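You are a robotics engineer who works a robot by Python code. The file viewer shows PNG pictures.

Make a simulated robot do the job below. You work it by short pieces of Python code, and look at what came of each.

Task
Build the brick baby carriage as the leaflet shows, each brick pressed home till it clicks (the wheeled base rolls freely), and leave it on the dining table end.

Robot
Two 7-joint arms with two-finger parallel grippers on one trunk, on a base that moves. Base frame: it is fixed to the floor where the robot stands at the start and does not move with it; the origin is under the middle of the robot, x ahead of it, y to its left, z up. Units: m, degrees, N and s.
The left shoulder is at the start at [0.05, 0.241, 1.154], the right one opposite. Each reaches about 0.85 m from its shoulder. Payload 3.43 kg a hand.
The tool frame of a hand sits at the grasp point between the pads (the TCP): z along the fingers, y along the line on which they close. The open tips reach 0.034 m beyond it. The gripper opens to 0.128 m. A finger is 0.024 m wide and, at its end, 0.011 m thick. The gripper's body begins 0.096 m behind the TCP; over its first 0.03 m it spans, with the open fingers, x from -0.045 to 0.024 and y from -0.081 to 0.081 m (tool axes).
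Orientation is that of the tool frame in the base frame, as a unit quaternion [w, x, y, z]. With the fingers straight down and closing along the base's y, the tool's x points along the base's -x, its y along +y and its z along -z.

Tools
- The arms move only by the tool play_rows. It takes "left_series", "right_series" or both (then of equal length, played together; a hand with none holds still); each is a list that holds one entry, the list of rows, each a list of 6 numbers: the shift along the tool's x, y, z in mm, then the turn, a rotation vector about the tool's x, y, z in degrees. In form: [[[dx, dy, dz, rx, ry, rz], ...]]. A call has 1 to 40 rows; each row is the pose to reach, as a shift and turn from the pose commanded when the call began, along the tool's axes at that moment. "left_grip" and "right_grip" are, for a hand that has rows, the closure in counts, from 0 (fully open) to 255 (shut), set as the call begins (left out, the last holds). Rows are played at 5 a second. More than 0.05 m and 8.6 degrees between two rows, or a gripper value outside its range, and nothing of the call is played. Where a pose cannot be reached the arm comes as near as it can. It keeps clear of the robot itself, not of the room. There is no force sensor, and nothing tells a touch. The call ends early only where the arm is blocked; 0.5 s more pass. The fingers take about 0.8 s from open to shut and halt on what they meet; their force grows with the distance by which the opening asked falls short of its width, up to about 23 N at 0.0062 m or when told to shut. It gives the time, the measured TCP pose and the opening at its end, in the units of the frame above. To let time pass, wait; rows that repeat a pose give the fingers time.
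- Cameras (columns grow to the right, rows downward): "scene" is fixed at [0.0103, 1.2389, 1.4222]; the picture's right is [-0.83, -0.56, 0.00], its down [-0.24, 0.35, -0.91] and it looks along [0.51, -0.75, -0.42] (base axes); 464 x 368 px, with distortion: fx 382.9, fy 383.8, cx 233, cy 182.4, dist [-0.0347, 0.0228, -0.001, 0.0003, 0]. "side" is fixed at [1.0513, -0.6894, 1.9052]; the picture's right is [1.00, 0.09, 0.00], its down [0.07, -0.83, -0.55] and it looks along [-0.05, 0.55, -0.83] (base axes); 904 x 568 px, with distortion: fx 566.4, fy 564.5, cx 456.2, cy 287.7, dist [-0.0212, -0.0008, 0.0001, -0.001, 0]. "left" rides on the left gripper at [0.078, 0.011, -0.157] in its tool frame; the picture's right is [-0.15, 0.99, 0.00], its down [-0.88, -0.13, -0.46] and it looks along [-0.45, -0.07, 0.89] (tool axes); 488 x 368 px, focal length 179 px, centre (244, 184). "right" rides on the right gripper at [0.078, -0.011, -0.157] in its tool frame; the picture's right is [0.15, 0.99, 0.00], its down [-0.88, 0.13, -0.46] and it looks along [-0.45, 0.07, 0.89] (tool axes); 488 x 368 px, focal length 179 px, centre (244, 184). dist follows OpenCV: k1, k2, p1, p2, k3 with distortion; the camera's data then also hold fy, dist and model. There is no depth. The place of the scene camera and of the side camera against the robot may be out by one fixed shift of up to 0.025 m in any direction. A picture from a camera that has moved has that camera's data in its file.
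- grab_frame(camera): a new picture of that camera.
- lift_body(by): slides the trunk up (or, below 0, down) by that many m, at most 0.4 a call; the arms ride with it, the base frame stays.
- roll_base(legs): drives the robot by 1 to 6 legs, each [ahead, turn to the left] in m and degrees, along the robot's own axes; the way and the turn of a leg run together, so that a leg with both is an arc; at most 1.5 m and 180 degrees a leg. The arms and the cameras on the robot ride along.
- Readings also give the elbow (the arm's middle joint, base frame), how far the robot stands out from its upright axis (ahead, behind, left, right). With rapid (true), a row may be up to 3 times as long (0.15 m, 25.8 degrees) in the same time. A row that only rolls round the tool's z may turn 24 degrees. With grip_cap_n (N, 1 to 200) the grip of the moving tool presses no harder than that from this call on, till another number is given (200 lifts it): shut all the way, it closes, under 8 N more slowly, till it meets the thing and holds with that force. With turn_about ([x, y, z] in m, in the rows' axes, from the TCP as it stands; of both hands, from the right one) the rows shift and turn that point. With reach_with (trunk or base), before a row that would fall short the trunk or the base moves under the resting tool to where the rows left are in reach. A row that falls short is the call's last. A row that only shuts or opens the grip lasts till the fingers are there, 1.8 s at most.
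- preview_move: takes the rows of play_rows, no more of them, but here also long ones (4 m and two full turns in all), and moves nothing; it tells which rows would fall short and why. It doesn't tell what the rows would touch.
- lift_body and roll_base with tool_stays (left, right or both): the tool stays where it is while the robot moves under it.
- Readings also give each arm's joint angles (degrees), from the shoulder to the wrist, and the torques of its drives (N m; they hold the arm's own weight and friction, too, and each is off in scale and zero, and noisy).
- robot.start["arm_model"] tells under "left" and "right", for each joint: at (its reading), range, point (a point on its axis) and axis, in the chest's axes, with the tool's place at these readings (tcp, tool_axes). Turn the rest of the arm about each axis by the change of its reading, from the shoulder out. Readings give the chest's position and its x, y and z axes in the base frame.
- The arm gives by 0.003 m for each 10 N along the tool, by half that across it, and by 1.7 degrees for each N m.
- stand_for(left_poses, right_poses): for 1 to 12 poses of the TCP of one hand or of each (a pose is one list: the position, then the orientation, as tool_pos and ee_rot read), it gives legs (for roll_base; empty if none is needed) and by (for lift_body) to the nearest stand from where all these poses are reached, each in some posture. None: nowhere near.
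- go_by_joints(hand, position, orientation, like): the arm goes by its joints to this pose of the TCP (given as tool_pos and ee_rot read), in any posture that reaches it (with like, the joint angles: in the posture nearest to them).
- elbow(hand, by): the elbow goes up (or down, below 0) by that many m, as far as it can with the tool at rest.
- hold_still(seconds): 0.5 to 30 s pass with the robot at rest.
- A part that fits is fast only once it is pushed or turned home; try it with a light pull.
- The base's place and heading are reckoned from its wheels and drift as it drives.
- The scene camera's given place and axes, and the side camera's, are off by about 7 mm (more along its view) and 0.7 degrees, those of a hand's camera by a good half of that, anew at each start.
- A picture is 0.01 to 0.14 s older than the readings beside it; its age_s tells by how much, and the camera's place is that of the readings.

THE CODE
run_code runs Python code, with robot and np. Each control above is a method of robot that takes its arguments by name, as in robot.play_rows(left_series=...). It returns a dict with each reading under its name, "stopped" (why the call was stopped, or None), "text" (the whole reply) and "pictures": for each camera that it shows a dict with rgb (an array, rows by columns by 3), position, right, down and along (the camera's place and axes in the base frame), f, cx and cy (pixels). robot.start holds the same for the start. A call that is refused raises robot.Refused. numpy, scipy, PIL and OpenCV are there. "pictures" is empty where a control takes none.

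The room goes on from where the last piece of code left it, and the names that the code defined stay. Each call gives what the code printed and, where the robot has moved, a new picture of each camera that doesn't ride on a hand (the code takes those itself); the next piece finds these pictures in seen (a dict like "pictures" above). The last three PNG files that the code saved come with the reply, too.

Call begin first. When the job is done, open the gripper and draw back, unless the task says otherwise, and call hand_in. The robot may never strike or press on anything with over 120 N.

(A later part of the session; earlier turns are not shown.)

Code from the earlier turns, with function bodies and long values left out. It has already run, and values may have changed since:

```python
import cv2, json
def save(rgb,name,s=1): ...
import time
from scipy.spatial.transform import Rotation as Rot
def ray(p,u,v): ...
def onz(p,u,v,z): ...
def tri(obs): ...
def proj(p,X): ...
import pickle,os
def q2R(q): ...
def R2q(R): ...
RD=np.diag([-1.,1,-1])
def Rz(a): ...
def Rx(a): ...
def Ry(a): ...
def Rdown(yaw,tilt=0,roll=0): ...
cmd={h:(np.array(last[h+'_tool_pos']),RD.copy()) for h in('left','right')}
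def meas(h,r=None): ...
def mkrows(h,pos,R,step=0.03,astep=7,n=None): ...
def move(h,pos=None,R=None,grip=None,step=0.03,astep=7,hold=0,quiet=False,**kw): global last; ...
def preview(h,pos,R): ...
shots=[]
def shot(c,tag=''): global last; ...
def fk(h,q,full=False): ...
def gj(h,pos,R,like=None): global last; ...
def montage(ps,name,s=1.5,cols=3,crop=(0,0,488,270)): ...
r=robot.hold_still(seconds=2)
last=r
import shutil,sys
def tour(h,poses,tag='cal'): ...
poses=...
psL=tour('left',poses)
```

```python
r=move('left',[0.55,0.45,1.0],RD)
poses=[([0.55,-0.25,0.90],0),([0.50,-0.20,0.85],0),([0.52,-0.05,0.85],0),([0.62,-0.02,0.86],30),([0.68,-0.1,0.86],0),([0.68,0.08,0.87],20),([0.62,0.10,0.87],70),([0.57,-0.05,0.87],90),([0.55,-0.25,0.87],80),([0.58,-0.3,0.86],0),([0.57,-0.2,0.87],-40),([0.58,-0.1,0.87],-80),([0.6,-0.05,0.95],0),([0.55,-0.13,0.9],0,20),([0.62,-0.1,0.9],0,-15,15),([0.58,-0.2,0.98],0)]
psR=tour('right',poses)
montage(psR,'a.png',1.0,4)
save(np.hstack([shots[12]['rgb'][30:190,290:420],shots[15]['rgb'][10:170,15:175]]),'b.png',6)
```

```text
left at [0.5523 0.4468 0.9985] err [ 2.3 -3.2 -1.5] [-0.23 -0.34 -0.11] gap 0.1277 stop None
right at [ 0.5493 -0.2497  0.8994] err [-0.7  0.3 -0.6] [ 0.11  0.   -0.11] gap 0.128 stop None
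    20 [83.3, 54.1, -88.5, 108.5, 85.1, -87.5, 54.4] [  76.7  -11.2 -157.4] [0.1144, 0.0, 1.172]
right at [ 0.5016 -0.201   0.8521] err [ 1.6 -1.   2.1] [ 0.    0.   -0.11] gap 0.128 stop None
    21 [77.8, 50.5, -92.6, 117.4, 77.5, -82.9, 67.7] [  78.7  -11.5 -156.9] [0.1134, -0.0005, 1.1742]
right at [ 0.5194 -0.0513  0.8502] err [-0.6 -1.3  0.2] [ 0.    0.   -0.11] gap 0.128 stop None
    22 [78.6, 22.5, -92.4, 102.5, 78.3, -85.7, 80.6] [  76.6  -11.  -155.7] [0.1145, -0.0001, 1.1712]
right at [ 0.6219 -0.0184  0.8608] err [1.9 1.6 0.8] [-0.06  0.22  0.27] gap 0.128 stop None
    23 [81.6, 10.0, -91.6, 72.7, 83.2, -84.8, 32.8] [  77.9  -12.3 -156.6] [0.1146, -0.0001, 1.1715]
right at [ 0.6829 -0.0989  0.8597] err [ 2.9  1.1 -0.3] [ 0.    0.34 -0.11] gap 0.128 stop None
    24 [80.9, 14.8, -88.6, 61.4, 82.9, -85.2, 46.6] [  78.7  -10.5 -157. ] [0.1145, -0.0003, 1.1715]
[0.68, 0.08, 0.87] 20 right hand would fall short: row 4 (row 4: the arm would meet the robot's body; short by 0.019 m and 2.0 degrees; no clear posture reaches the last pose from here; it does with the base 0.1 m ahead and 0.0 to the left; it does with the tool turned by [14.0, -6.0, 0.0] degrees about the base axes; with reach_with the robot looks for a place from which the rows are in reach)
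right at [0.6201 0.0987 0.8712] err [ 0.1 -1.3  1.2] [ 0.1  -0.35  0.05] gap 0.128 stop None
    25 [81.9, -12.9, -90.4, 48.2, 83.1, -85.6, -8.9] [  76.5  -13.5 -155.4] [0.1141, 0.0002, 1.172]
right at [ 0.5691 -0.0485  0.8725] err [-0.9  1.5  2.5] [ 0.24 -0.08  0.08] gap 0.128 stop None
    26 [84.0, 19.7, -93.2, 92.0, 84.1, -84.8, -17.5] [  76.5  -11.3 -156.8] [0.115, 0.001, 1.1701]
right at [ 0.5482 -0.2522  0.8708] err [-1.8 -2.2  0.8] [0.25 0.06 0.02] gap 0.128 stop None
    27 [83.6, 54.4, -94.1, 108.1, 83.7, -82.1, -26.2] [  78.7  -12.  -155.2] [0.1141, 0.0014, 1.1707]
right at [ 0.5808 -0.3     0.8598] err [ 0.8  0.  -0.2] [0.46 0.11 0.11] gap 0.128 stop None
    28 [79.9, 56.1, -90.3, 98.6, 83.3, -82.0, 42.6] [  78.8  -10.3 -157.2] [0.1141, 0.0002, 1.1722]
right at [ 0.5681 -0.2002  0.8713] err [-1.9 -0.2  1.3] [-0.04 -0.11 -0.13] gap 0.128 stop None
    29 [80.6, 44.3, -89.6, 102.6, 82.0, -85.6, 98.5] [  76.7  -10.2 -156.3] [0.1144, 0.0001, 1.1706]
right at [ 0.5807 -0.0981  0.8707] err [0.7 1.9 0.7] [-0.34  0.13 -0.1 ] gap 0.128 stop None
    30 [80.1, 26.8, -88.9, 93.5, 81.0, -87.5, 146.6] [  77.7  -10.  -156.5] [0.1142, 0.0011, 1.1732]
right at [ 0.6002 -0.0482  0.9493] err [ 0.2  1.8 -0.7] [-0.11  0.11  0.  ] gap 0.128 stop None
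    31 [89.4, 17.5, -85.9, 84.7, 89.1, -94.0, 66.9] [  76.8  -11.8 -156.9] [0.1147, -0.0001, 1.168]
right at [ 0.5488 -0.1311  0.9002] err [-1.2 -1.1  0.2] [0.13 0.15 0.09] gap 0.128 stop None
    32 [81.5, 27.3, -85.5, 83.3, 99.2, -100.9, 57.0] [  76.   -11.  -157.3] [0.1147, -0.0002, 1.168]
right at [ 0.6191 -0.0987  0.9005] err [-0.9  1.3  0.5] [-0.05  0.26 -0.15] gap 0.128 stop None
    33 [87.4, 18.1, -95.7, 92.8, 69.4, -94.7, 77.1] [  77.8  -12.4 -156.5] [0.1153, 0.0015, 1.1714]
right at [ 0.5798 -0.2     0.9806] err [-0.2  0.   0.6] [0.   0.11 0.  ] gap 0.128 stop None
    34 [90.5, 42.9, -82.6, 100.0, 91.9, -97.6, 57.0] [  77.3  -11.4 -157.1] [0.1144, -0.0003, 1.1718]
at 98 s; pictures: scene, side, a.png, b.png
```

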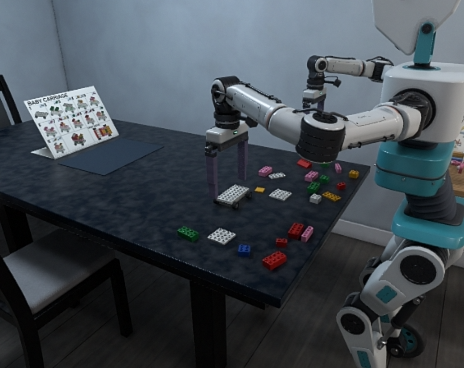

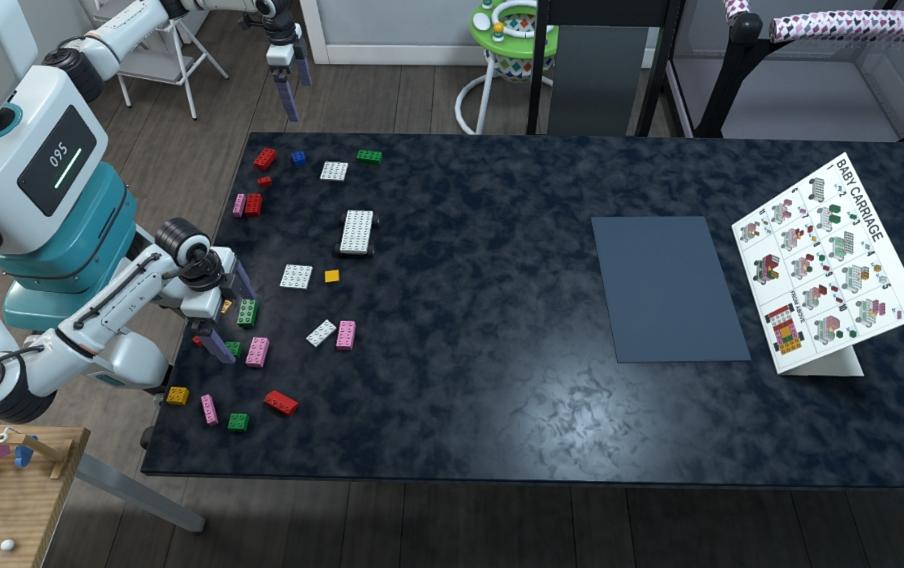

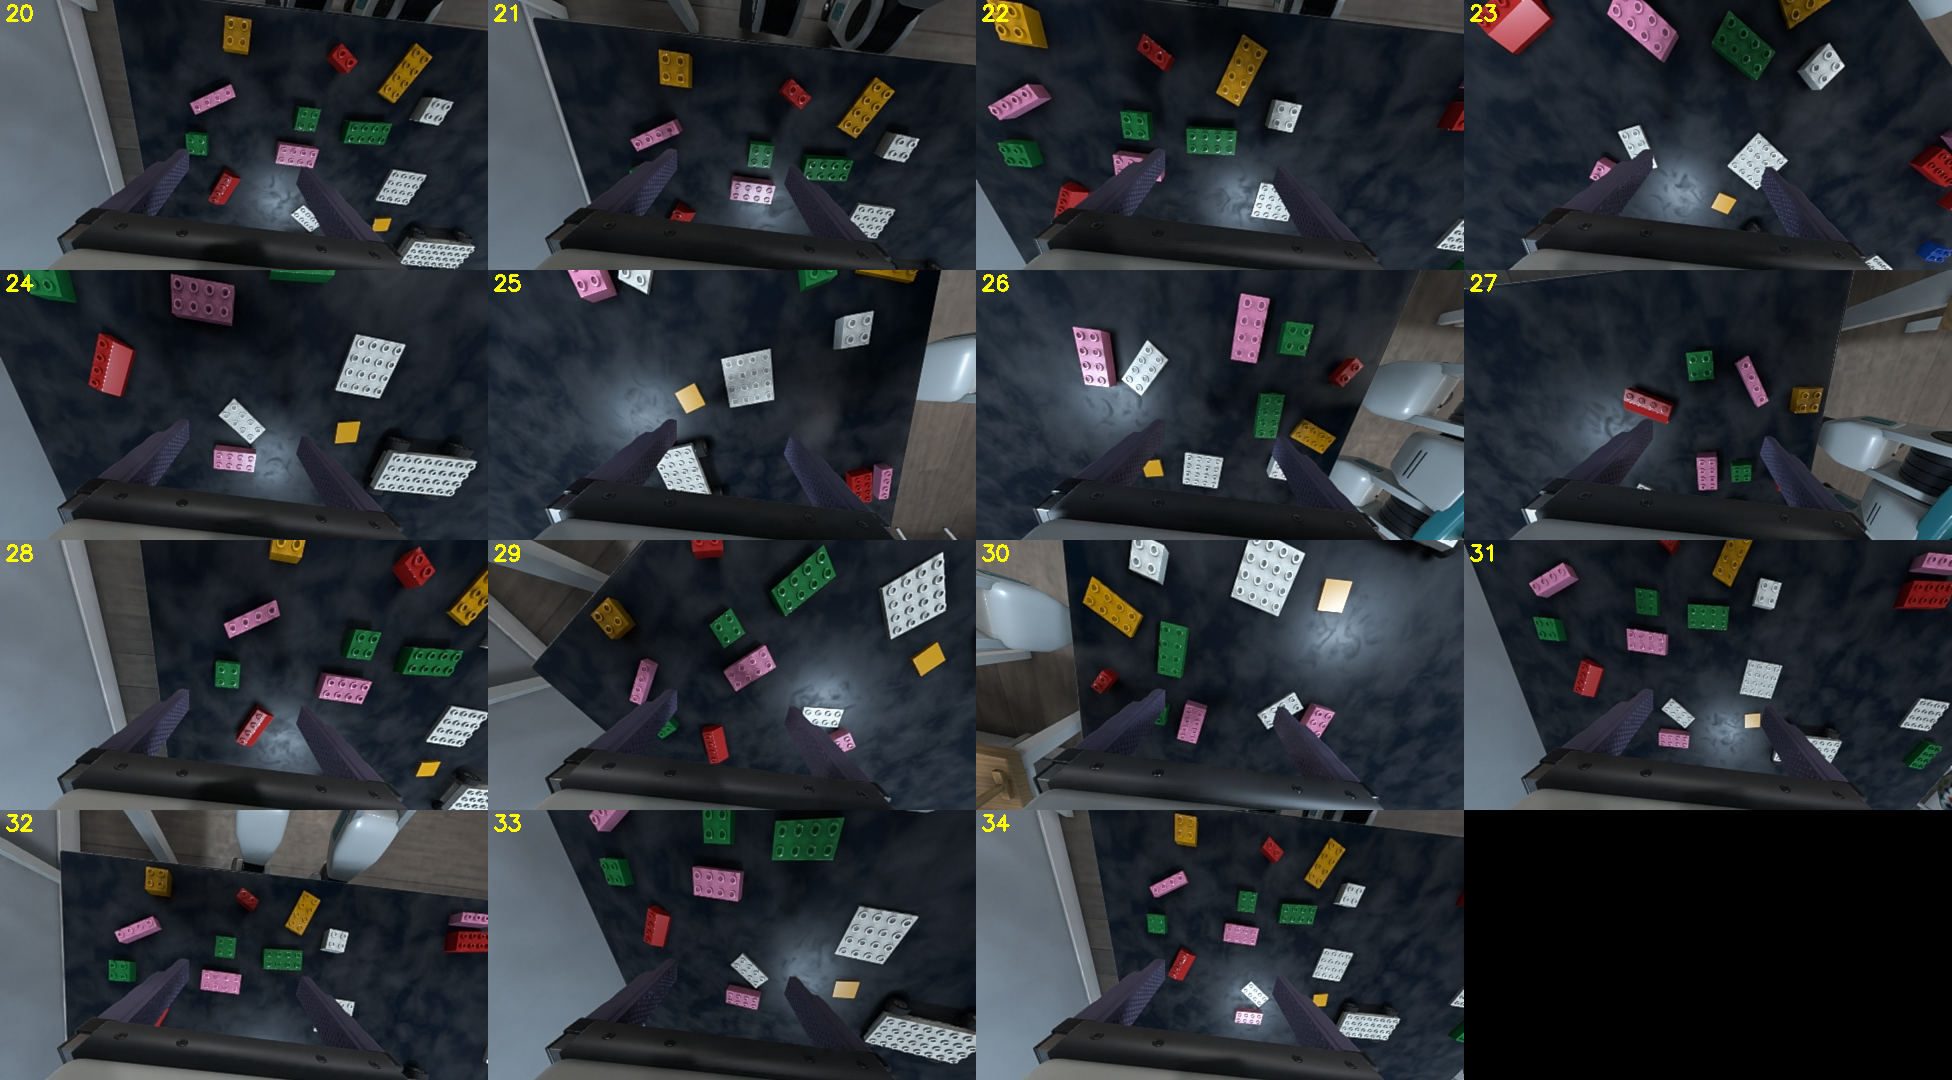

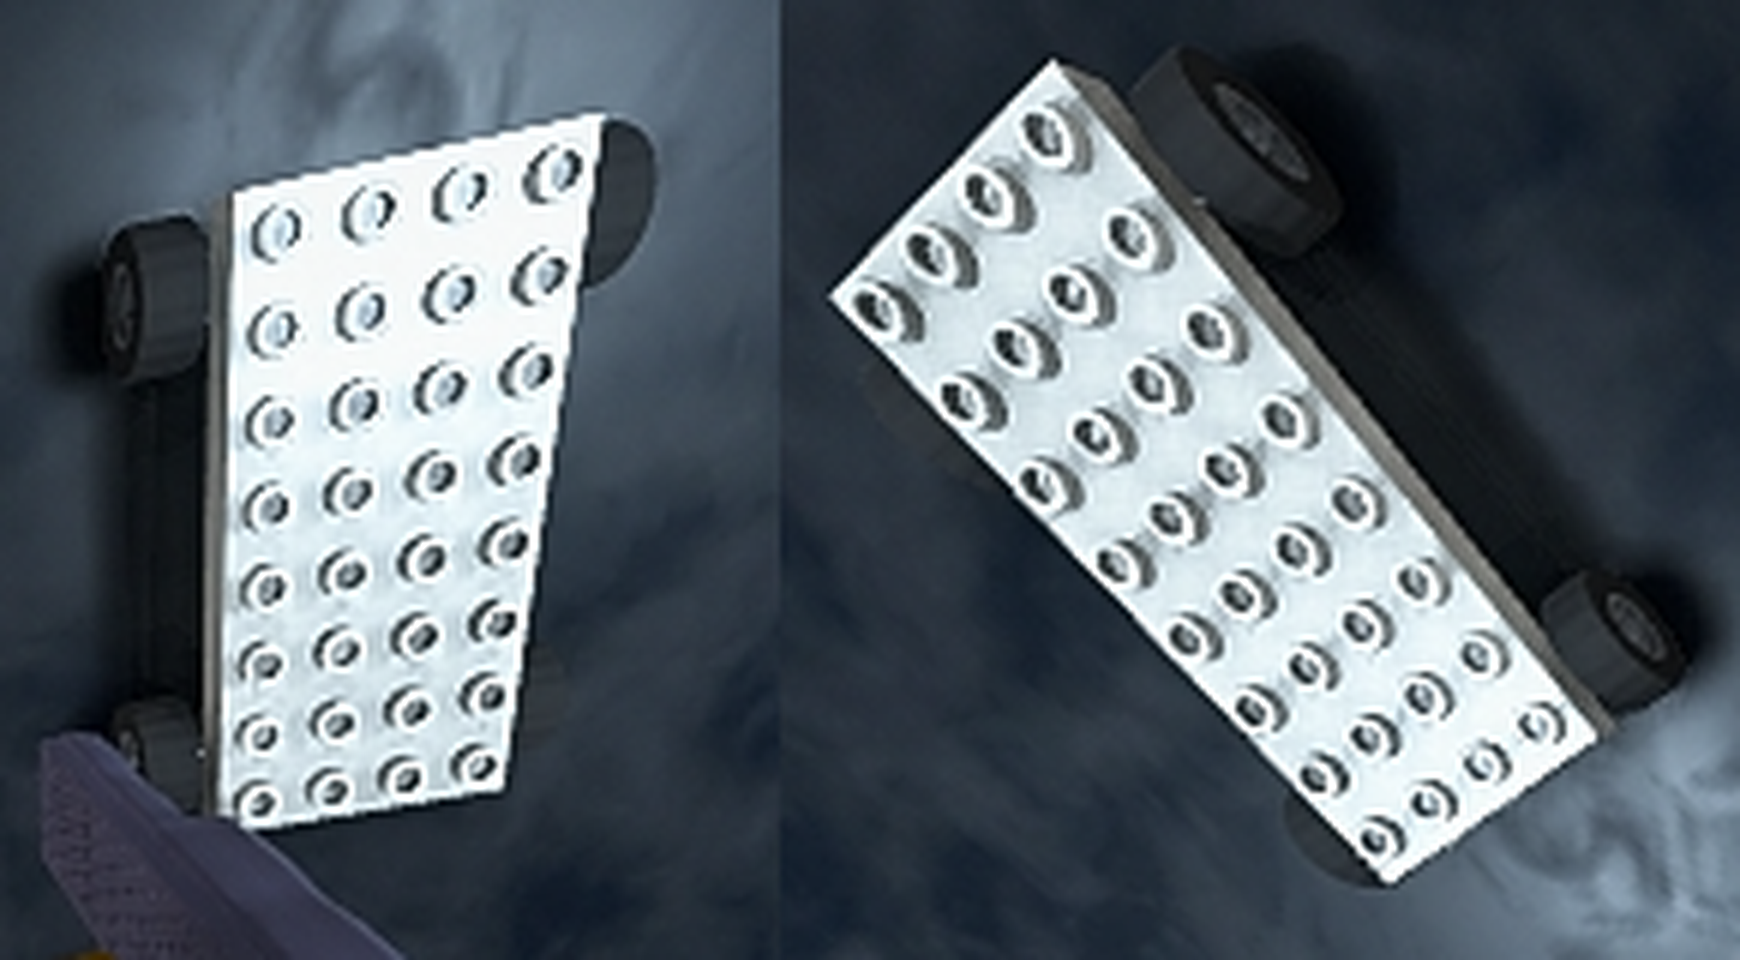

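```python
src=r'''
import numpy as np, cv2
from scipy.spatial.transform import Rotation as Rot
from scipy import ndimage as ndi
D=dict(P=0.016,gap=0.0002,hb=0.0192,hp=0.0064,hbase=0.0096,sr=0.0047,si=0.003,sh=0.004,hole=0.004,lip=0.004)
PSF={'left':(0.45,0.5,1.0),'right':(0.7,0.0,1.0)}
def T(R=None,t=None):
    A=np.eye(4)
    if R is not None: A[:3,:3]=R
    if t is not None: A[:3,3]=t
    return A
def inv(A): return T(A[:3,:3].T,-A[:3,:3].T@A[:3,3])
def Tz(x,y,z,yaw): return T(Rot.from_euler('z',yaw,degrees=True).as_matrix(),[x,y,z])
def ex(v): return T(Rot.from_rotvec(v[3:6]).as_matrix(),v[:3])
def lg(A): return np.r_[A[:3,3],Rot.from_matrix(A[:3,:3]).as_rotvec()]
def skew(v): return np.array([[0,-v[2],v[1]],[v[2],0,-v[0]],[-v[1],v[0],0]])
def Ad(A):
    R=A[:3,:3];M=np.zeros((6,6));M[:3,:3]=R;M[3:,3:]=R;M[:3,3:]=skew(A[:3,3])@R;return M
# part: (kind,nx,ny); origin bottom centre
def dims(k):
    if k[0]=='box': return k[1],k[2],k[3]
    h={'b':D['hb'],'s':D['hb'],'p':D['hp'],'t':D['hp'],'w':D['hbase']}[k[0]]
    return (k[1]*D['P']-D['gap'])/2,(k[2]*D['P']-D['gap'])/2,h
def corners(k,st=True):
    a,b,h=dims(k)
    if st and k[0] not in('t','box'): h+=D['sh']
    return np.array([[x,y,z] for x in(-a,a) for y in(-b,b) for z in(0,h)])
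def cproj(cam,X):
    Tc,f,cx,cy=cam
    c=(np.atleast_2d(X)-Tc[:3,3])@Tc[:3,:3]
    z=np.maximum(c[:,2],1e-3)
    return np.stack([cx+f*c[:,0]/z,cy+f*c[:,1]/z],1)
def tf(A,X): return np.asarray(X)@A[:3,:3].T+A[:3,3]
def hit(k,o,d):
    # returns t, class, normal xy
    a,b,h=dims(k)
    pl=[((0,0,1),h),((1,0,0),a),((-1,0,0),a),((0,1,0),b),((0,-1,0),b),((0,0,-1),0)]
    if k[0]=='s':  # slope falls toward -x
        n=np.array([-(h-D['lip']),0,a]);n=n/np.linalg.norm(n);pl.append((tuple(n),n[2]*h))
    N=len(d);t0=np.full(N,-1.,np.float32);t1=np.full(N,9.,np.float32);cl=np.zeros(N,np.int8)
    for i,(n,c) in enumerate(pl):
        n=np.array(n,np.float32);dn=d@n;dn[np.abs(dn)<1e-9]=1e-9;t=np.float32(c-o@n)/dn
        m=(dn<0)&(t>t0);t0=np.where(m,t,t0);cl[m]=i
        t1=np.where(dn>0,np.minimum(t1,t),t1)
    t=np.where((t0<t1)&(t0>0),t0,9.).astype(np.float32);nn=np.zeros((N,2),np.float32)
    if k[0] in('t','box') or o[2]<h+D['sh']+1e-3: return t,cl,nn
    P=D['P'];sr=D['sr'];si=D['si'];dz=np.minimum(d[:,2],-1e-4)
    ta=(h+D['sh']-o[2])/dz;tb=(h-o[2])/dz
    done=np.zeros(N,bool)
    for fr in(0,0.5,1):
        tm=ta+(tb-ta)*fr
        ix=np.clip(np.floor((o[0]+d[:,0]*tm)/P+k[1]/2),1 if k[0]=='s' else 0,k[1]-1);iy=np.clip(np.floor((o[1]+d[:,1]*tm)/P+k[2]/2),0,k[2]-1)
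        ox=o[0]-(ix+.5-k[1]/2)*P;oy=o[1]-(iy+.5-k[2]/2)*P
        px=ox+d[:,0]*ta;py=oy+d[:,1]*ta;r2=px*px+py*py
        A=d[:,0]**2+d[:,1]**2+1e-12;B=px*d[:,0]+py*d[:,1]
        top=(r2<=sr*sr)&(r2>=si*si)&~done;t[top]=ta[top];cl[top]=7;done|=top
        ins=(r2<si*si)&~done
        if ins.any():
            s=(-B[ins]+np.sqrt(B[ins]**2-A[ins]*(r2[ins]-si*si)))/A[ins];sb=-D['hole']/dz[ins]
            w=s<sb;s=np.minimum(s,sb);t[ins]=ta[ins]+s;cl[ins]=np.where(w,9,10)
            nn[ins]=-np.stack([px[ins]+d[ins,0]*s,py[ins]+d[ins,1]*s],1)/si;done|=ins
        disc=B*B-A*(r2-sr*sr);s=(-B-np.sqrt(np.maximum(disc,0)))/A
        ou=(disc>0)&(s>0)&(s<tb-ta)&~done
        t[ou]=(ta+s)[ou];cl[ou]=8;nn[ou]=np.stack([(px+d[:,0]*s)[ou],(py+d[:,1]*s)[ou]],1)/sr;done|=ou
    return t,cl,nn
def render(cam,parts,roi,ss=3):
    Tc,f,cx,cy=cam;x0,y0,x1,y1=roi
    us=x0+(np.arange((x1-x0)*ss)+.5)/ss-.5;vs=y0+(np.arange((y1-y0)*ss)+.5)/ss-.5
    H,W=len(vs),len(us)
    dep=np.full((H,W),9.,np.float32);pid=np.full((H,W),-1,np.int16);cls=np.zeros((H,W),np.int8);nn=np.zeros((H,W,2),np.float32)
    for i,(k,A) in enumerate(parts):
        C=tf(A,corners(k))
        if ((C-Tc[:3,3])@Tc[:3,2]).max()<0.005: continue
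        uv=cproj(cam,C);a0,a1=np.searchsorted(us,[uv[:,0].min(),uv[:,0].max()]);b0,b1=np.searchsorted(vs,[uv[:,1].min(),uv[:,1].max()])
        if a1<=a0 or b1<=b0: continue
        M=inv(A)@Tc
        d=(((us[a0:a1]-cx)/f)[None,:,None]*M[:3,0]+((vs[b0:b1]-cy)/f)[:,None,None]*M[:3,1]+M[:3,2]).astype(np.float32)
        sh=d.shape[:2];t,c,n=hit(k,M[:3,3].astype(np.float32),d.reshape(-1,3));t=t.reshape(sh)
        sl=(slice(b0,b1),slice(a0,a1));m=t<dep[sl]
        dep[sl][m]=t[m];pid[sl][m]=i;cls[sl][m]=c.reshape(sh)[m];nn[sl][m]=n.reshape(sh+(2,))[m]
    return dep,pid,cls,nn
def G(a,s):
    if a.ndim==3 and a.shape[2]>256: return np.concatenate([G(np.ascontiguousarray(a[...,i:i+256]),s).reshape(a.shape[0],a.shape[1],-1) for i in range(0,a.shape[2],256)],2)
    return cv2.GaussianBlur(a,(0,0),s,borderType=cv2.BORDER_REPLICATE).reshape(a.shape)
def psf(a,name):
    s,k,s2=PSF[name]
    a=G(a,s)
    return a+k*(a-G(a,s2)) if k else a
def predict(cam,parts,roi,name,ss=3):
    dep,pid,cls,nn=render(cam,parts,roi,ss)
    h,w=roi[3]-roi[1],roi[2]-roi[0]
    pix=((np.arange(h*ss)//ss)[:,None]*w+(np.arange(w*ss)//ss)[None,:])
    key=np.where(pid>=0,pid.astype(np.int32)*11+cls,-1)
    ks,ki=np.unique(key,return_inverse=True);ki=ki.reshape(key.shape)
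    cols=[];n=0;c0=np.zeros(len(ks),int);wall=np.zeros(len(ks),bool)
    for j,k in enumerate(ks):
        c0[j]=n;wall[j]=k>=0 and k%11 in(8,9);n+=3 if wall[j] else 1
    idx=pix*n+c0[ki];B=np.bincount(idx.ravel(),minlength=h*w*n).astype(np.float32)
    wm=wall[ki]
    for a in(0,1): B+=np.bincount(idx[wm]+1+a,weights=nn[wm][:,a],minlength=h*w*n).astype(np.float32)
    B=psf(B.reshape(h,w,n)/ss/ss,name)
    def hi(c):
        o=c[c0[ki]]
        o[wm]+=c[c0[ki][wm]+1]*nn[wm][:,0:1]+c[c0[ki][wm]+2]*nn[wm][:,1:2]
        return o
    return B,hi,dep,pid,(ks,c0)
def lin(img,name,cam,To,parts,occ=(),mask=None,blur=0,ss=3,dpar=(),hp=2.0,dbg=False,dil=2,ctx=()):
    # quadratic model in the object's own twist (+ f, dims). parts are in the object frame; occ, ctx in world
    Tc,f,cx,cy=cam
    W=[(k,To@A) for k,A in parts];no=len(W)
    C=np.vstack([tf(A,corners(k)) for k,A in W])
    if ((C-Tc[:3,3])@Tc[:3,2]).min()<0.02: return None
    uv=cproj(cam,C);m=int(5+2*blur)
    roi=(max(0,int(uv[:,0].min())-m),max(0,int(uv[:,1].min())-m),min(img.shape[1],int(uv[:,0].max())+m+1),min(img.shape[0],int(uv[:,1].max())+m+1))
    h,w=roi[3]-roi[1],roi[2]-roi[0]
    if h<12 or w<12: return None
    W2=W+list(ctx)
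    B,hi,dep,pid,info=predict(cam,W2,roi,name,ss)
    own=(pid>=0)&(pid<no)
    if own.sum()<20*ss*ss: return None
    dl=np.where(own,dep,9).reshape(h,ss,w,ss).min((1,3));ol=dl<8
    dist,ii=ndi.distance_transform_edt(~ol,return_indices=True);z=dl[ii[0],ii[1]]
    ok=dist<=3+2*blur
    ker=cv2.getStructuringElement(cv2.MORPH_ELLIPSE,(2*dil+1,2*dil+1))
    if len(occ):
        do=render(cam,occ,roi,1)[0];bad=(do<8)&((do<z+0.002)|~ol)
        ok&=~cv2.dilate(bad.astype(np.uint8),ker).astype(bool)
    if mask is not None: ok&=mask[roi[1]:roi[3],roi[0]:roi[2]]
    if (ok&ol).sum()<40: return None
    I=img[roi[1]:roi[3],roi[0]:roi[2]].astype(np.float32)
    okf=ok.astype(np.float32)[...,None];s2=hp+1.5*blur;n2=G(okf,s2)+1e-6;n1=G(okf,blur)+1e-6 if blur else None
    def F(a):
        a=a*okf;lo=G(a,s2)/n2
        return ((G(a,blur)/n1 if blur else a)-0.9*lo)[ok]
    vv,uu=np.mgrid[0:h,0:w].astype(np.float32);uu=uu/w-.5;vv=vv/h-.5
    fo=psf(own.reshape(h,ss,w,ss).mean((1,3)).astype(np.float32),name)
    nb=B.shape[2]
    B=np.concatenate([B,np.stack([uu*fo,vv*fo,uu*(1-fo),vv*(1-fo)],2)],2)
    Bf=F(B).astype(np.float64);If=F(I).astype(np.float64);wt=np.ones(len(If))
    for it in range(3):
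        Bw=Bf*wt[:,None];BB=Bw.T@Bf+1e-3*np.eye(Bf.shape[1]);c=np.linalg.solve(BB,Bw.T@If+1e-3*I[ok].mean(0)*(np.arange(Bf.shape[1])<nb)[:,None]*0)
        r=If-Bf@c;e=np.sqrt((r*r).mean(1));sg=max(1.5,1.5*np.median(e))
        if it<2: wt=1/(1+(e/(2*sg))**2)
    c32=c.astype(np.float32);Hh=hi(c32[:nb])
    # gradient only across edges that ride with the object
    def gr(ax):
        g=np.diff(Hh,axis=ax)*ss
        a=[slice(None)]*2;b=[slice(None)]*2;a[ax]=slice(0,-1);b[ax]=slice(1,None);a=tuple(a);b=tuple(b)
        fr=np.where(dep[a]<=dep[b],own[a],own[b]);g=g*fr[...,None]
        o=np.zeros_like(Hh);o[a]+=g/2;o[b]+=g/2
        return psf(cv2.resize(o,(w,h),interpolation=cv2.INTER_AREA),name)
    gx,gy=gr(1),gr(0)
    xn=((np.arange(roi[0],roi[2])-cx)/f)[None,:]+0*z;yn=((np.arange(roi[1],roi[3])-cy)/f)[:,None]+0*z
    Xc=np.stack([xn*z,yn*z,z],2);M=inv(Tc)@To;Xo=(Xc-M[:3,3])@M[:3,:3]
    Js=[]
    for a in range(6):
        ax=np.eye(3)[a%3];dX=np.broadcast_to(ax,Xo.shape) if a<3 else np.cross(ax,Xo);dX=dX@M[:3,:3].T
        du=f*(dX[...,0]-xn*dX[...,2])/z;dv=f*(dX[...,1]-yn*dX[...,2])/z
        Js.append(-(gx*du[...,None]+gy*dv[...,None]))
    for p in dpar:
        if p=='f': Js.append(-(gx*xn[...,None]+gy*yn[...,None]))
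        elif p=='k1': Js.append(-(gx*xn[...,None]+gy*yn[...,None])*(f*(xn*xn+yn*yn))[...,None])
        else:
            o=[];e_=0.0003 if p!='P' else 0.0001;v0=D[p]
            for sgn in(1,-1):
                D[p]=v0+sgn*e_;B2,_,_,_,(k2,c2)=predict(cam,W2,roi,name,ss);D[p]=v0
                cc=np.zeros((B2.shape[2],3),np.float32)
                for k_,j in zip(k2,c2):
                    q=np.where(info[0]==k_)[0];n_=3 if(k_>=0 and k_%11 in(8,9)) else 1
                    if len(q): cc[j:j+n_]=c32[info[1][q[0]]:info[1][q[0]]+n_]
                o.append(B2@cc)
            Js.append((o[0]-o[1])/(2*e_))
    J=F(np.concatenate(Js,2).astype(np.float32)).astype(np.float64)
    J=J-Bf@np.linalg.solve(BB,Bw.T@J)
    J=J.reshape(len(If),-1,3).transpose(0,2,1).reshape(len(If)*3,-1);w3=np.repeat(wt,3)/(sg*sg*12)
    out=dict(H=(J*w3[:,None]).T@J,g=(J*w3[:,None]).T@r.ravel(),sg=sg,n=int((ok&ol).sum()),r2=1-(r*r).sum()/((If-If.mean(0))**2).sum(),rms=np.sqrt((r*r).mean()),roi=roi)
    if dbg:
        Pm=np.clip(B@c32,0,255)*okf;Rm=np.full((h,w,3),128.);Rm[ok]+=r*2
        out['dbg']=np.hstack([I,Pm,np.clip(Rm,0,255)]).astype(np.uint8)
    return out
'''
open('bv.py','w').write(src)
import importlib;sys.path.insert(0,os.getcwd())
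import bv;importlib.reload(bv)
from bv import T,inv,Tz,ex,lg,Ad,tf,D
# nominal hand-eye
HE={}
for h,ps in(('left',psL),('right',psR)):
    Rs=[p['tR'].T@np.stack([p['right'],p['down'],p['along']],1) for p in ps]
    HE[h]=T(Rot.from_matrix(Rs).mean().as_matrix(),np.mean([p['tR'].T@(p['position']-p['tp']) for p in ps],0))
    print(h,HE[h].round(4),np.std([Rot.from_matrix(HE[h][:3,:3].T@R).as_rotvec(degrees=True) for R in Rs],0))
HE0={h:HE[h].copy() for h in HE}
FF={'left':178.8,'right':178.8}
def Ttool(p): return p['T'] if 'T' in p else T(p['cmd'][1],p['cmd'][0])
def camof(p): return (Ttool(p)@HE[p['cam']],FF[p['cam']],243.5,183.5)
def pix2z(p,u,v,z):
    Tc,f,cx,cy=camof(p);d=Tc[:3,:3]@[(u-cx)/f,(v-cy)/f,1];return Tc[:3,3]+d*(z-Tc[2,3])/d[2]
# top-down orthophotos
def ortho(p,z,x0,x1,y0,y1,res=0.0005):
    xs=np.arange(x1,x0,-res);ys=np.arange(y1,y0,-res)
    X=np.stack(np.meshgrid(xs,ys,indexing='ij')+(np.full((len(xs),len(ys)),z),),2)
    uv=bv.cproj(camof(p),X.reshape(-1,3)).reshape(len(xs),len(ys),2).astype(np.float32)
    return cv2.remap(p['rgb'],uv[...,0],uv[...,1],cv2.INTER_CUBIC)
def grid(im,x1,y1,res,stp=0.05):
    im=im.copy()
    for x in np.arange(0,1,stp):
        r=int(round((x1-x)/res))
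        if 0<=r<im.shape[0]: cv2.line(im,(0,r),(im.shape[1],r),(90,90,0),1);cv2.putText(im,'%.2f'%x,(0,r-2),0,0.5,(255,255,0),1)
    for y in np.arange(-1,1,stp):
        c=int(round((y1-y)/res))
        if 0<=c<im.shape[1]: cv2.line(im,(c,0),(c,im.shape[0]),(90,90,0),1);cv2.putText(im,'%.2f'%y,(c+2,12),0,0.5,(255,255,0),1)
    return im
save(grid(ortho(shots[34],0.772,0.33,0.8,-0.42,0.3),0.8,0.3,0.0005),'a.png')
save(grid(ortho(shots[19],0.772,0.33,0.8,-0.1,0.56),0.8,0.56,0.0005),'b.png')
```

```text
left [[-1.471e-01 -8.806e-01 -4.504e-01  7.780e-02]
 [ 9.891e-01 -1.311e-01 -6.680e-02  1.170e-02]
 [-2.000e-04 -4.554e-01  8.903e-01 -1.564e-01]
 [ 0.000e+00  0.000e+00  0.000e+00  1.000e+00]] [0.07059544 0.06733011 0.08325203]
right [[ 1.464e-01 -8.806e-01 -4.507e-01  7.740e-02]
 [ 9.892e-01  1.302e-01  6.700e-02 -1.130e-02]
 [-3.000e-04 -4.557e-01  8.901e-01 -1.566e-01]
 [ 0.000e+00  0.000e+00  0.000e+00  1.000e+00]] [0.07437082 0.09034445 0.06638409]
at 98 s; pictures: a.png, b.png
```

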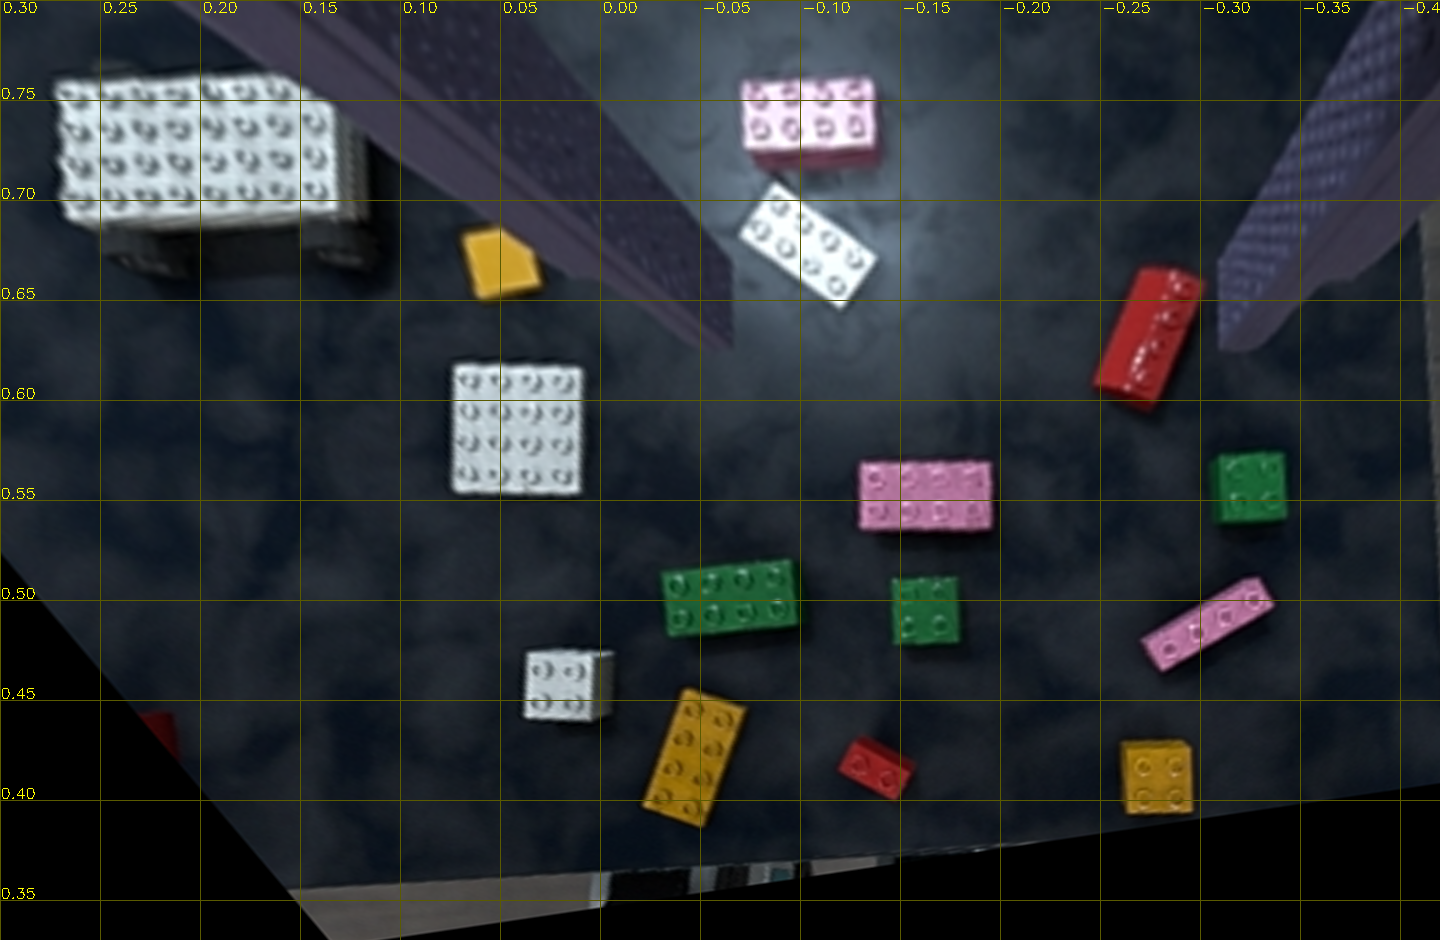

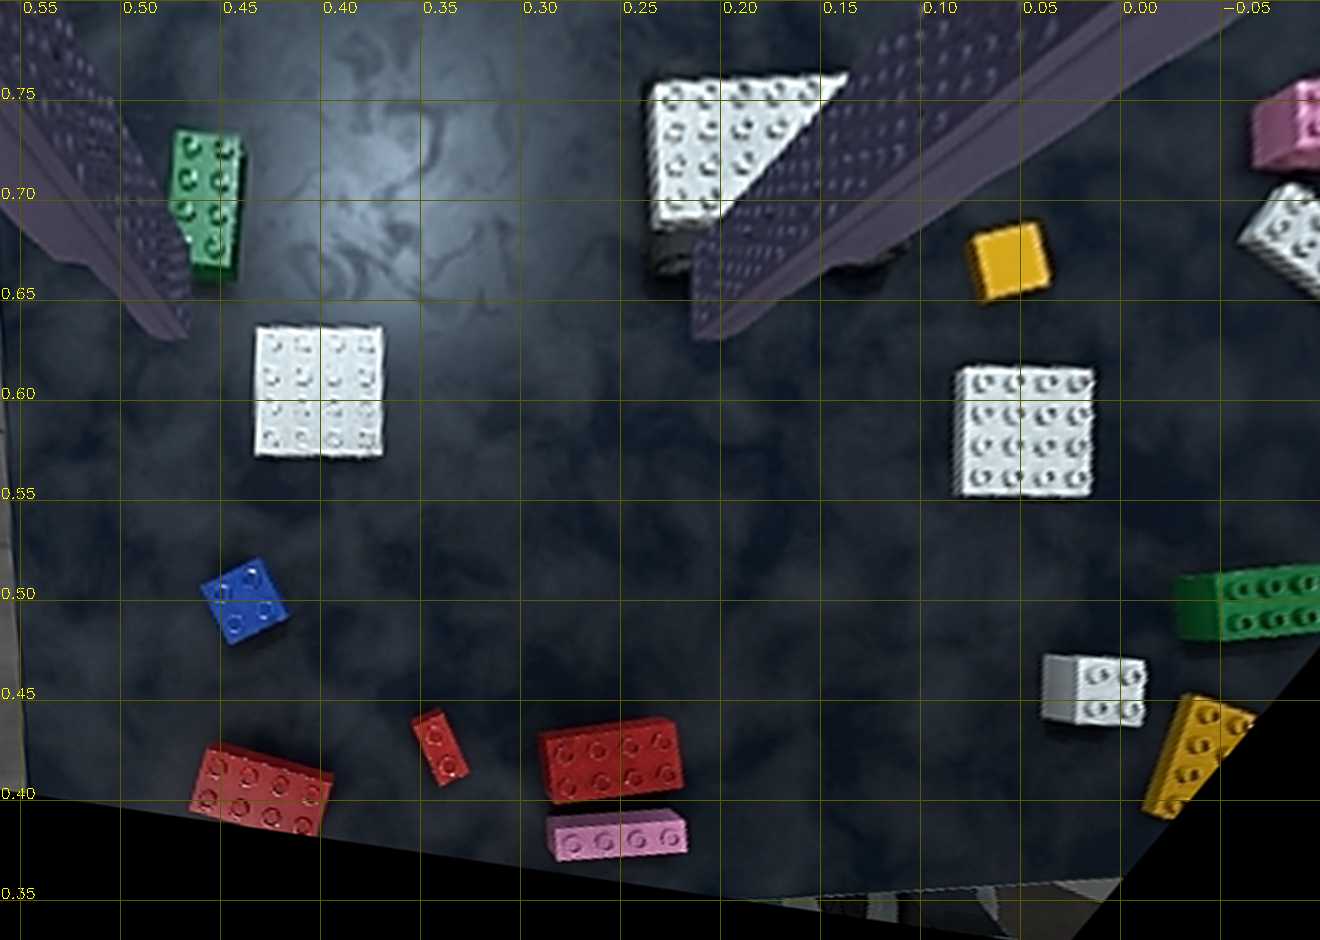

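```python
ZT=0.760
OB={'G1':(('b',2,4),.501,-.063,5),'G2':(('b',2,4),.698,.457,87),'WP1':(('p',4,4),.586,.046,0),'WP2':(('p',4,4),.605,.401,0),
'Y22':(('b',2,2),.412,-.279,0),'W22':(('b',2,2),.458,.016,-1),'P14a':(('b',1,4),.381,.252,4),'P14b':(('b',1,4),.488,-.304,30),
'P24a':(('b',2,4),.553,-.163,0),'P24b':(('b',2,4),.738,-.105,1),'R12a':(('b',1,2),.426,.340,115),'R12b':(('b',1,2),.416,-.138,-28),
'TILE':(('t',2,2),.669,.053,13),'G22a':(('b',2,2),.495,-.163,2),'G22b':(('b',2,2),.556,-.324,2),'R24a':(('b',2,4),.419,.255,7),'R24b':(('b',2,4),.404,.43,-14),
'SL':(('s',2,4),.631,-.275,-112),'WP24':(('p',2,4),.677,-.104,-37),'OP24':(('p',2,4),.421,-.044,70),'BLUE':(('b',2,2),.5,.438,28),'BASE':(('w',4,8),.718,.183,3)}
KIND={n:v[0] for n,v in OB.items()}
POSE={n:Tz(v[1],v[2],ZT+(0.02 if n=='BASE' else 0),v[3]) for n,v in OB.items()}
def gripboxes(Tt,gap):
    o=[]
    for s in(1,-1):
        o.append((('box',0.0125,0.0055,0.13),Tt@T(None,[0,s*(gap/2+0.0055),-0.096])))
        o.append((('box',0.0125,0.008,0.098),Tt@T(None,[0,s*(gap/2+0.008),-0.096])))
    o.append((('box',0.0345,0.085,0.04),Tt@T(None,[-0.0105,0,-0.134])))
    return o
EDG=[(0,1),(2,3),(4,5),(6,7),(0,2),(1,3),(4,6),(5,7),(0,4),(1,5),(2,6),(3,7)]
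def overlay(p,parts,s=3,crop=(0,0,488,280),cam=None,col=(255,255,0),base=None):
    cam=cam or camof(p)
    im=base if base is not None else cv2.resize(np.ascontiguousarray(p['rgb'][crop[1]:crop[3],crop[0]:crop[2]]),None,fx=s,fy=s,interpolation=cv2.INTER_CUBIC)
    dep,pid,cls,nn=bv.render(cam,parts,crop,s)
    k=pid.astype(int)*11+np.where(cls==10,9,cls)
    e=np.zeros(k.shape,bool);e[1:]|=k[1:]!=k[:-1];e[:,1:]|=k[:,1:]!=k[:,:-1]
    im=im.copy();im[e]=(0.4*im[e]+0.6*np.array(col)).astype(np.uint8);return im
def world(ex_=()): return [(KIND[n],POSE[n]) for n in POSE if n not in ex_]
for nm,i in(('a.png',16),('b.png',20)):
    p=shots[i];save(overlay(p,world()+gripboxes(Ttool(p),p['gap'])),nm)
```

```text
at 98 s; pictures: a.png, b.png
```

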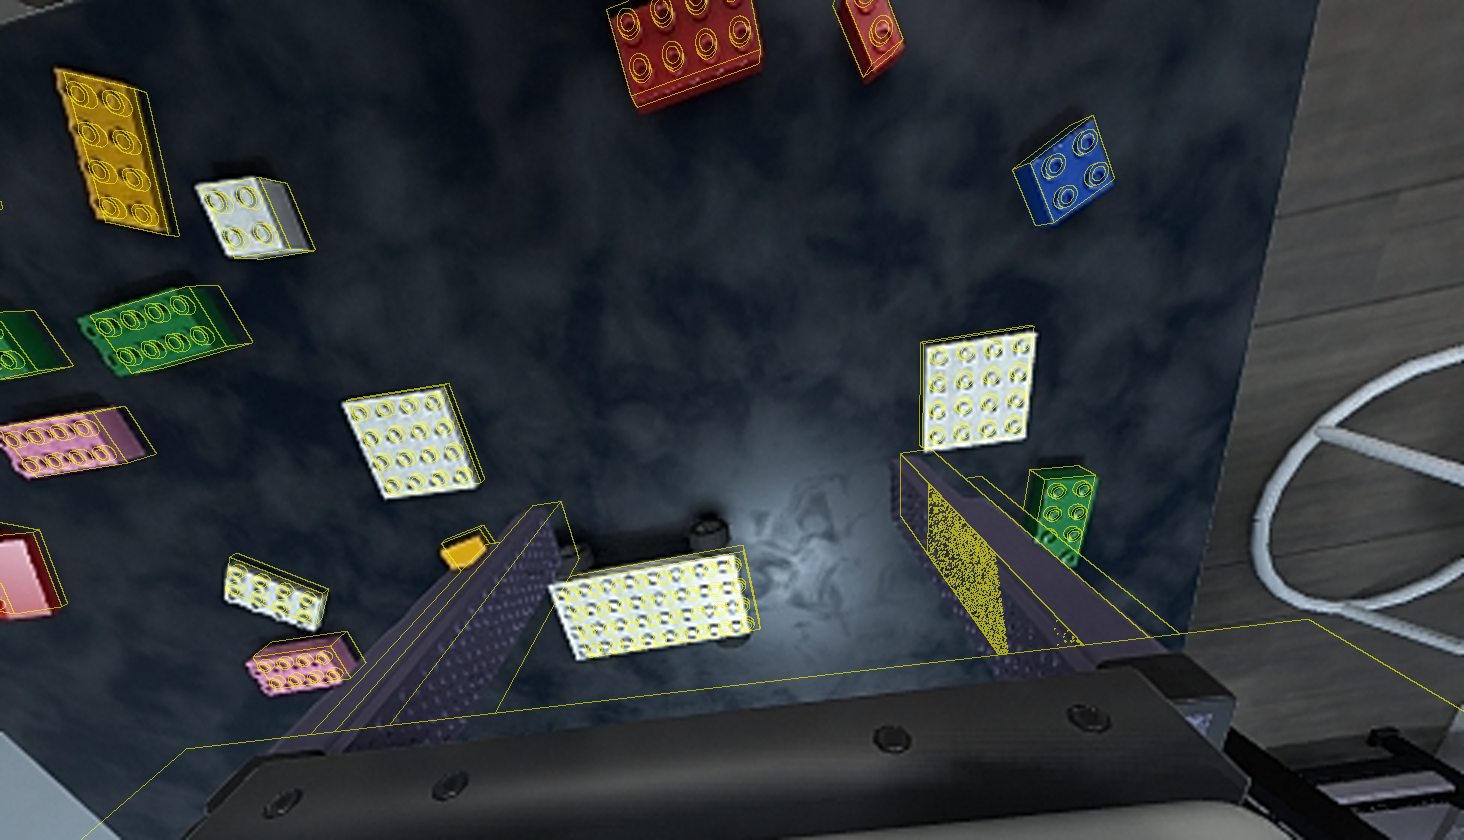

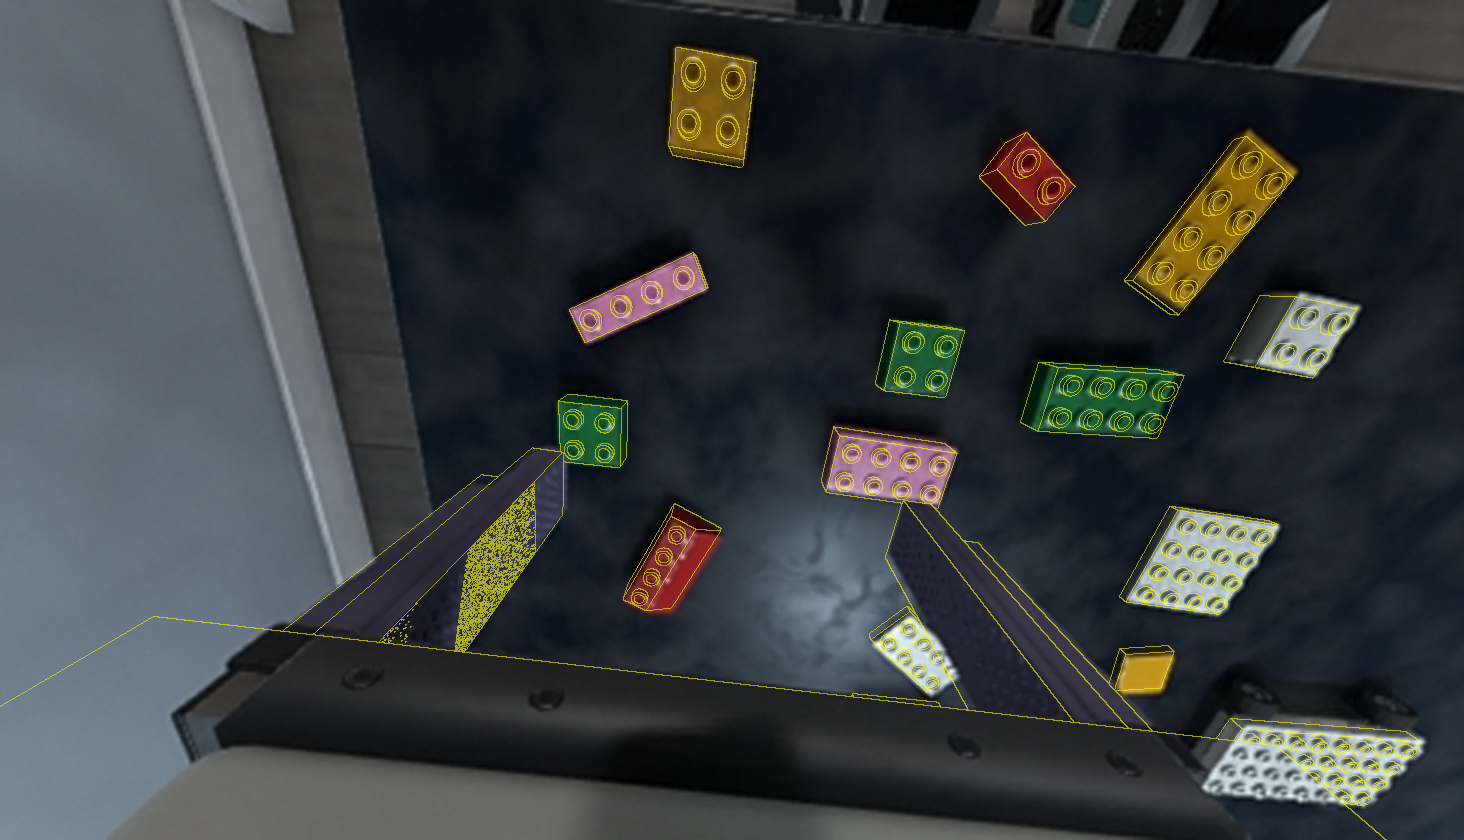

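```python
MASK={}
for h,poly in(('left',[(0,368),(46,290),(66,266),(83,247),(365,216),(402,214),(415,232),(423,266),(488,335),(488,368)]),('right',[(0,368),(33,278),(66,250),(54,237),(92,203),(130,209),(397,240),(423,268),(442,298),(488,345),(488,368)])):
    m=np.ones((368,488),np.uint8);cv2.fillPoly(m,[np.array(poly)],0);m[:2]=0;m[:,:2]=0;m[:,-2:]=0;MASK[h]=m.astype(bool)
def fingers(Tt,gap,e=0.0005):
    o=[]
    for s in(1,-1):
        o.append((('box',0.012+e,0.0055+e,0.13+e),Tt@T(None,[0,s*(gap/2+0.0055),-0.096])))
        o.append((('box',0.0121+e,0.0075+e,0.098),Tt@T(None,[0,s*(gap/2+0.0076),-0.096])))
    return o
def near(n,r=0.11): return [(KIND[m],POSE[m]) for m in POSE if m!=n and np.linalg.norm(POSE[m][:2,3]-POSE[n][:2,3])<r]
def BA(ps,blur,dpar=(),fit_f=False,dil=3,ss=2,maxd=0.36,sp=0.001,sa=0.2):
    global ZT
    idx={};n=0
    def add(k,m):
        nonlocal n
        idx[k]=np.arange(n,n+m);n+=m
    for h in HE: add(h,6);add('f'+h,1);add('k'+h,1)
    add('ZT',1);add('ZB',1)
    for d in dpar: add(d,1)
    for o in POSE: add(o,3)
    for p in ps: add(p['id'],6)
    H=np.zeros((n,n));g=np.zeros(n);st=[]
    for p in ps:
        h=p['cam'];cam=camof(p);Tt=Ttool(p);fg=fingers(Tt,p['gap'])
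        for o in POSE:
            To=POSE[o]
            if np.linalg.norm(To[:3,3]-cam[0][:3,3])>maxd: continue
            L=bv.lin(p['rgb'],h,cam,To,[(KIND[o],np.eye(4))],fg+near(o),MASK[h],blur=blur,ss=ss,dpar=('f','k1')+tuple(dpar),dil=dil)
            if L is None or L['n']<150: continue
            A=np.zeros((8+len(dpar),n))
            A[[0,1,5],idx[o]]=1;A[2,idx['ZB' if o=='BASE' else 'ZT']]=1
            A[:6,idx[p['id']]]=-Ad(inv(To)@Tt);A[:6,idx[h]]=-Ad(inv(To)@cam[0])
            A[6,idx['f'+h]]=1;A[7,idx['k'+h]]=1
            for j,d in enumerate(dpar): A[8+j,idx[d]]=1
            H+=A.T@L['H']@A;g+=A.T@L['g'];st.append((p['id'],o,L['r2'],L['rms']))
    def prior(i,sig,cur):
        w=1/np.asarray(sig,float)**2;H[i,i]+=w;g[i]-=w*cur
    for h in HE:
        prior(idx[h],[.005]*3+[.01]*3,lg(inv(HE0[h])@HE[h]));prior(idx['f'+h],2 if fit_f else 1e-3,(FF[h]-178.8) if fit_f else 0);prior(idx['k'+h],1e-6,0)
    for p in ps: prior(idx[p['id']],[sp]*3+[np.radians(sa)]*3,lg(inv(T(p['cmd'][1],p['cmd'][0]))@Ttool(p)))
    for o in POSE: prior(idx[o],[.01,.01,.2],0)
    for d in tuple(dpar)+('ZT','ZB'): prior(idx[d],.003,0)
    x=np.linalg.solve(H,g)
    for h in HE: HE[h]=HE[h]@ex(x[idx[h]]);FF[h]+=x[idx['f'+h]][0]
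    for p in ps: p['T']=Ttool(p)@ex(x[idx[p['id']]])
    ZT+=x[idx['ZT']][0]
    for o in POSE:
        v=x[idx[o]];POSE[o]=POSE[o]@ex(np.array([v[0],v[1],x[idx['ZB' if o=='BASE' else 'ZT']][0],0,0,v[2]]))
    for d in dpar: D[d]+=x[idx[d]][0]
    print('n',len(st),'r2 %.3f rms %.2f'%(np.mean([s[2] for s in st]),np.mean([s[3] for s in st])),'ZT %.4f ZB %.4f'%(ZT,POSE['BASE'][2,3]),{h:round(FF[h],2) for h in FF},{d:round(D[d]*1000,2) for d in dpar})
    for h in HE:
        e=lg(HE[h]@inv(HE0[h]));print('  ',h,(HE[h][:3,3]*1000).round(1),np.degrees(e[3:]).round(2),end='')
    print();return st
HE['left'][1,3]+=0.004
cal=psL+psR
t=time.time()
for it in range(5): st=BA(cal,2.0 if it<3 else 1.0,dil=4)
print(time.time()-t)
```

```text
n 172 r2 0.743 rms 7.57 ZT 0.7589 ZB 0.7806 {'left': np.float64(178.8), 'right': np.float64(178.8)} {}
   left [  76.8   15.1 -155.9] [-0.15  0.38  0.13]   right [  76.7  -11.6 -157. ] [-0.07  0.17 -0.02]
n 170 r2 0.842 rms 5.45 ZT 0.7599 ZB 0.7822 {'left': np.float64(178.8), 'right': np.float64(178.8)} {}
   left [  75.7   14.6 -156.2] [-0.16  0.68  0.27]   right [  76.4  -10.7 -158.5] [ 0.06  0.17 -0.09]
n 170 r2 0.895 rms 4.22 ZT 0.7607 ZB 0.7831 {'left': np.float64(178.8), 'right': np.float64(178.8)} {}
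   left [  75.9   14.4 -156.6] [-0.17  0.64  0.19]   right [  76.1  -10.2 -159.6] [ 0.15  0.19 -0.04]
n 173 r2 0.848 rms 6.20 ZT 0.7611 ZB 0.7835 {'left': np.float64(178.8), 'right': np.float64(178.8)} {}
   left [  76.7   14.5 -156.5] [-0.18  0.45  0.11]   right [  76.4  -10.1 -160.4] [0.18 0.15 0.03]
n 170 r2 0.867 rms 5.81 ZT 0.7616 ZB 0.7839 {'left': np.float64(178.8), 'right': np.float64(178.8)} {}
   left [  77.2   14.4 -156.6] [-0.21  0.32 -0.  ]   right [  76.5  -10.  -160.9] [0.19 0.14 0.06]
23.814290285110474
at 98 s; pictures: none, as the robot has not moved
```

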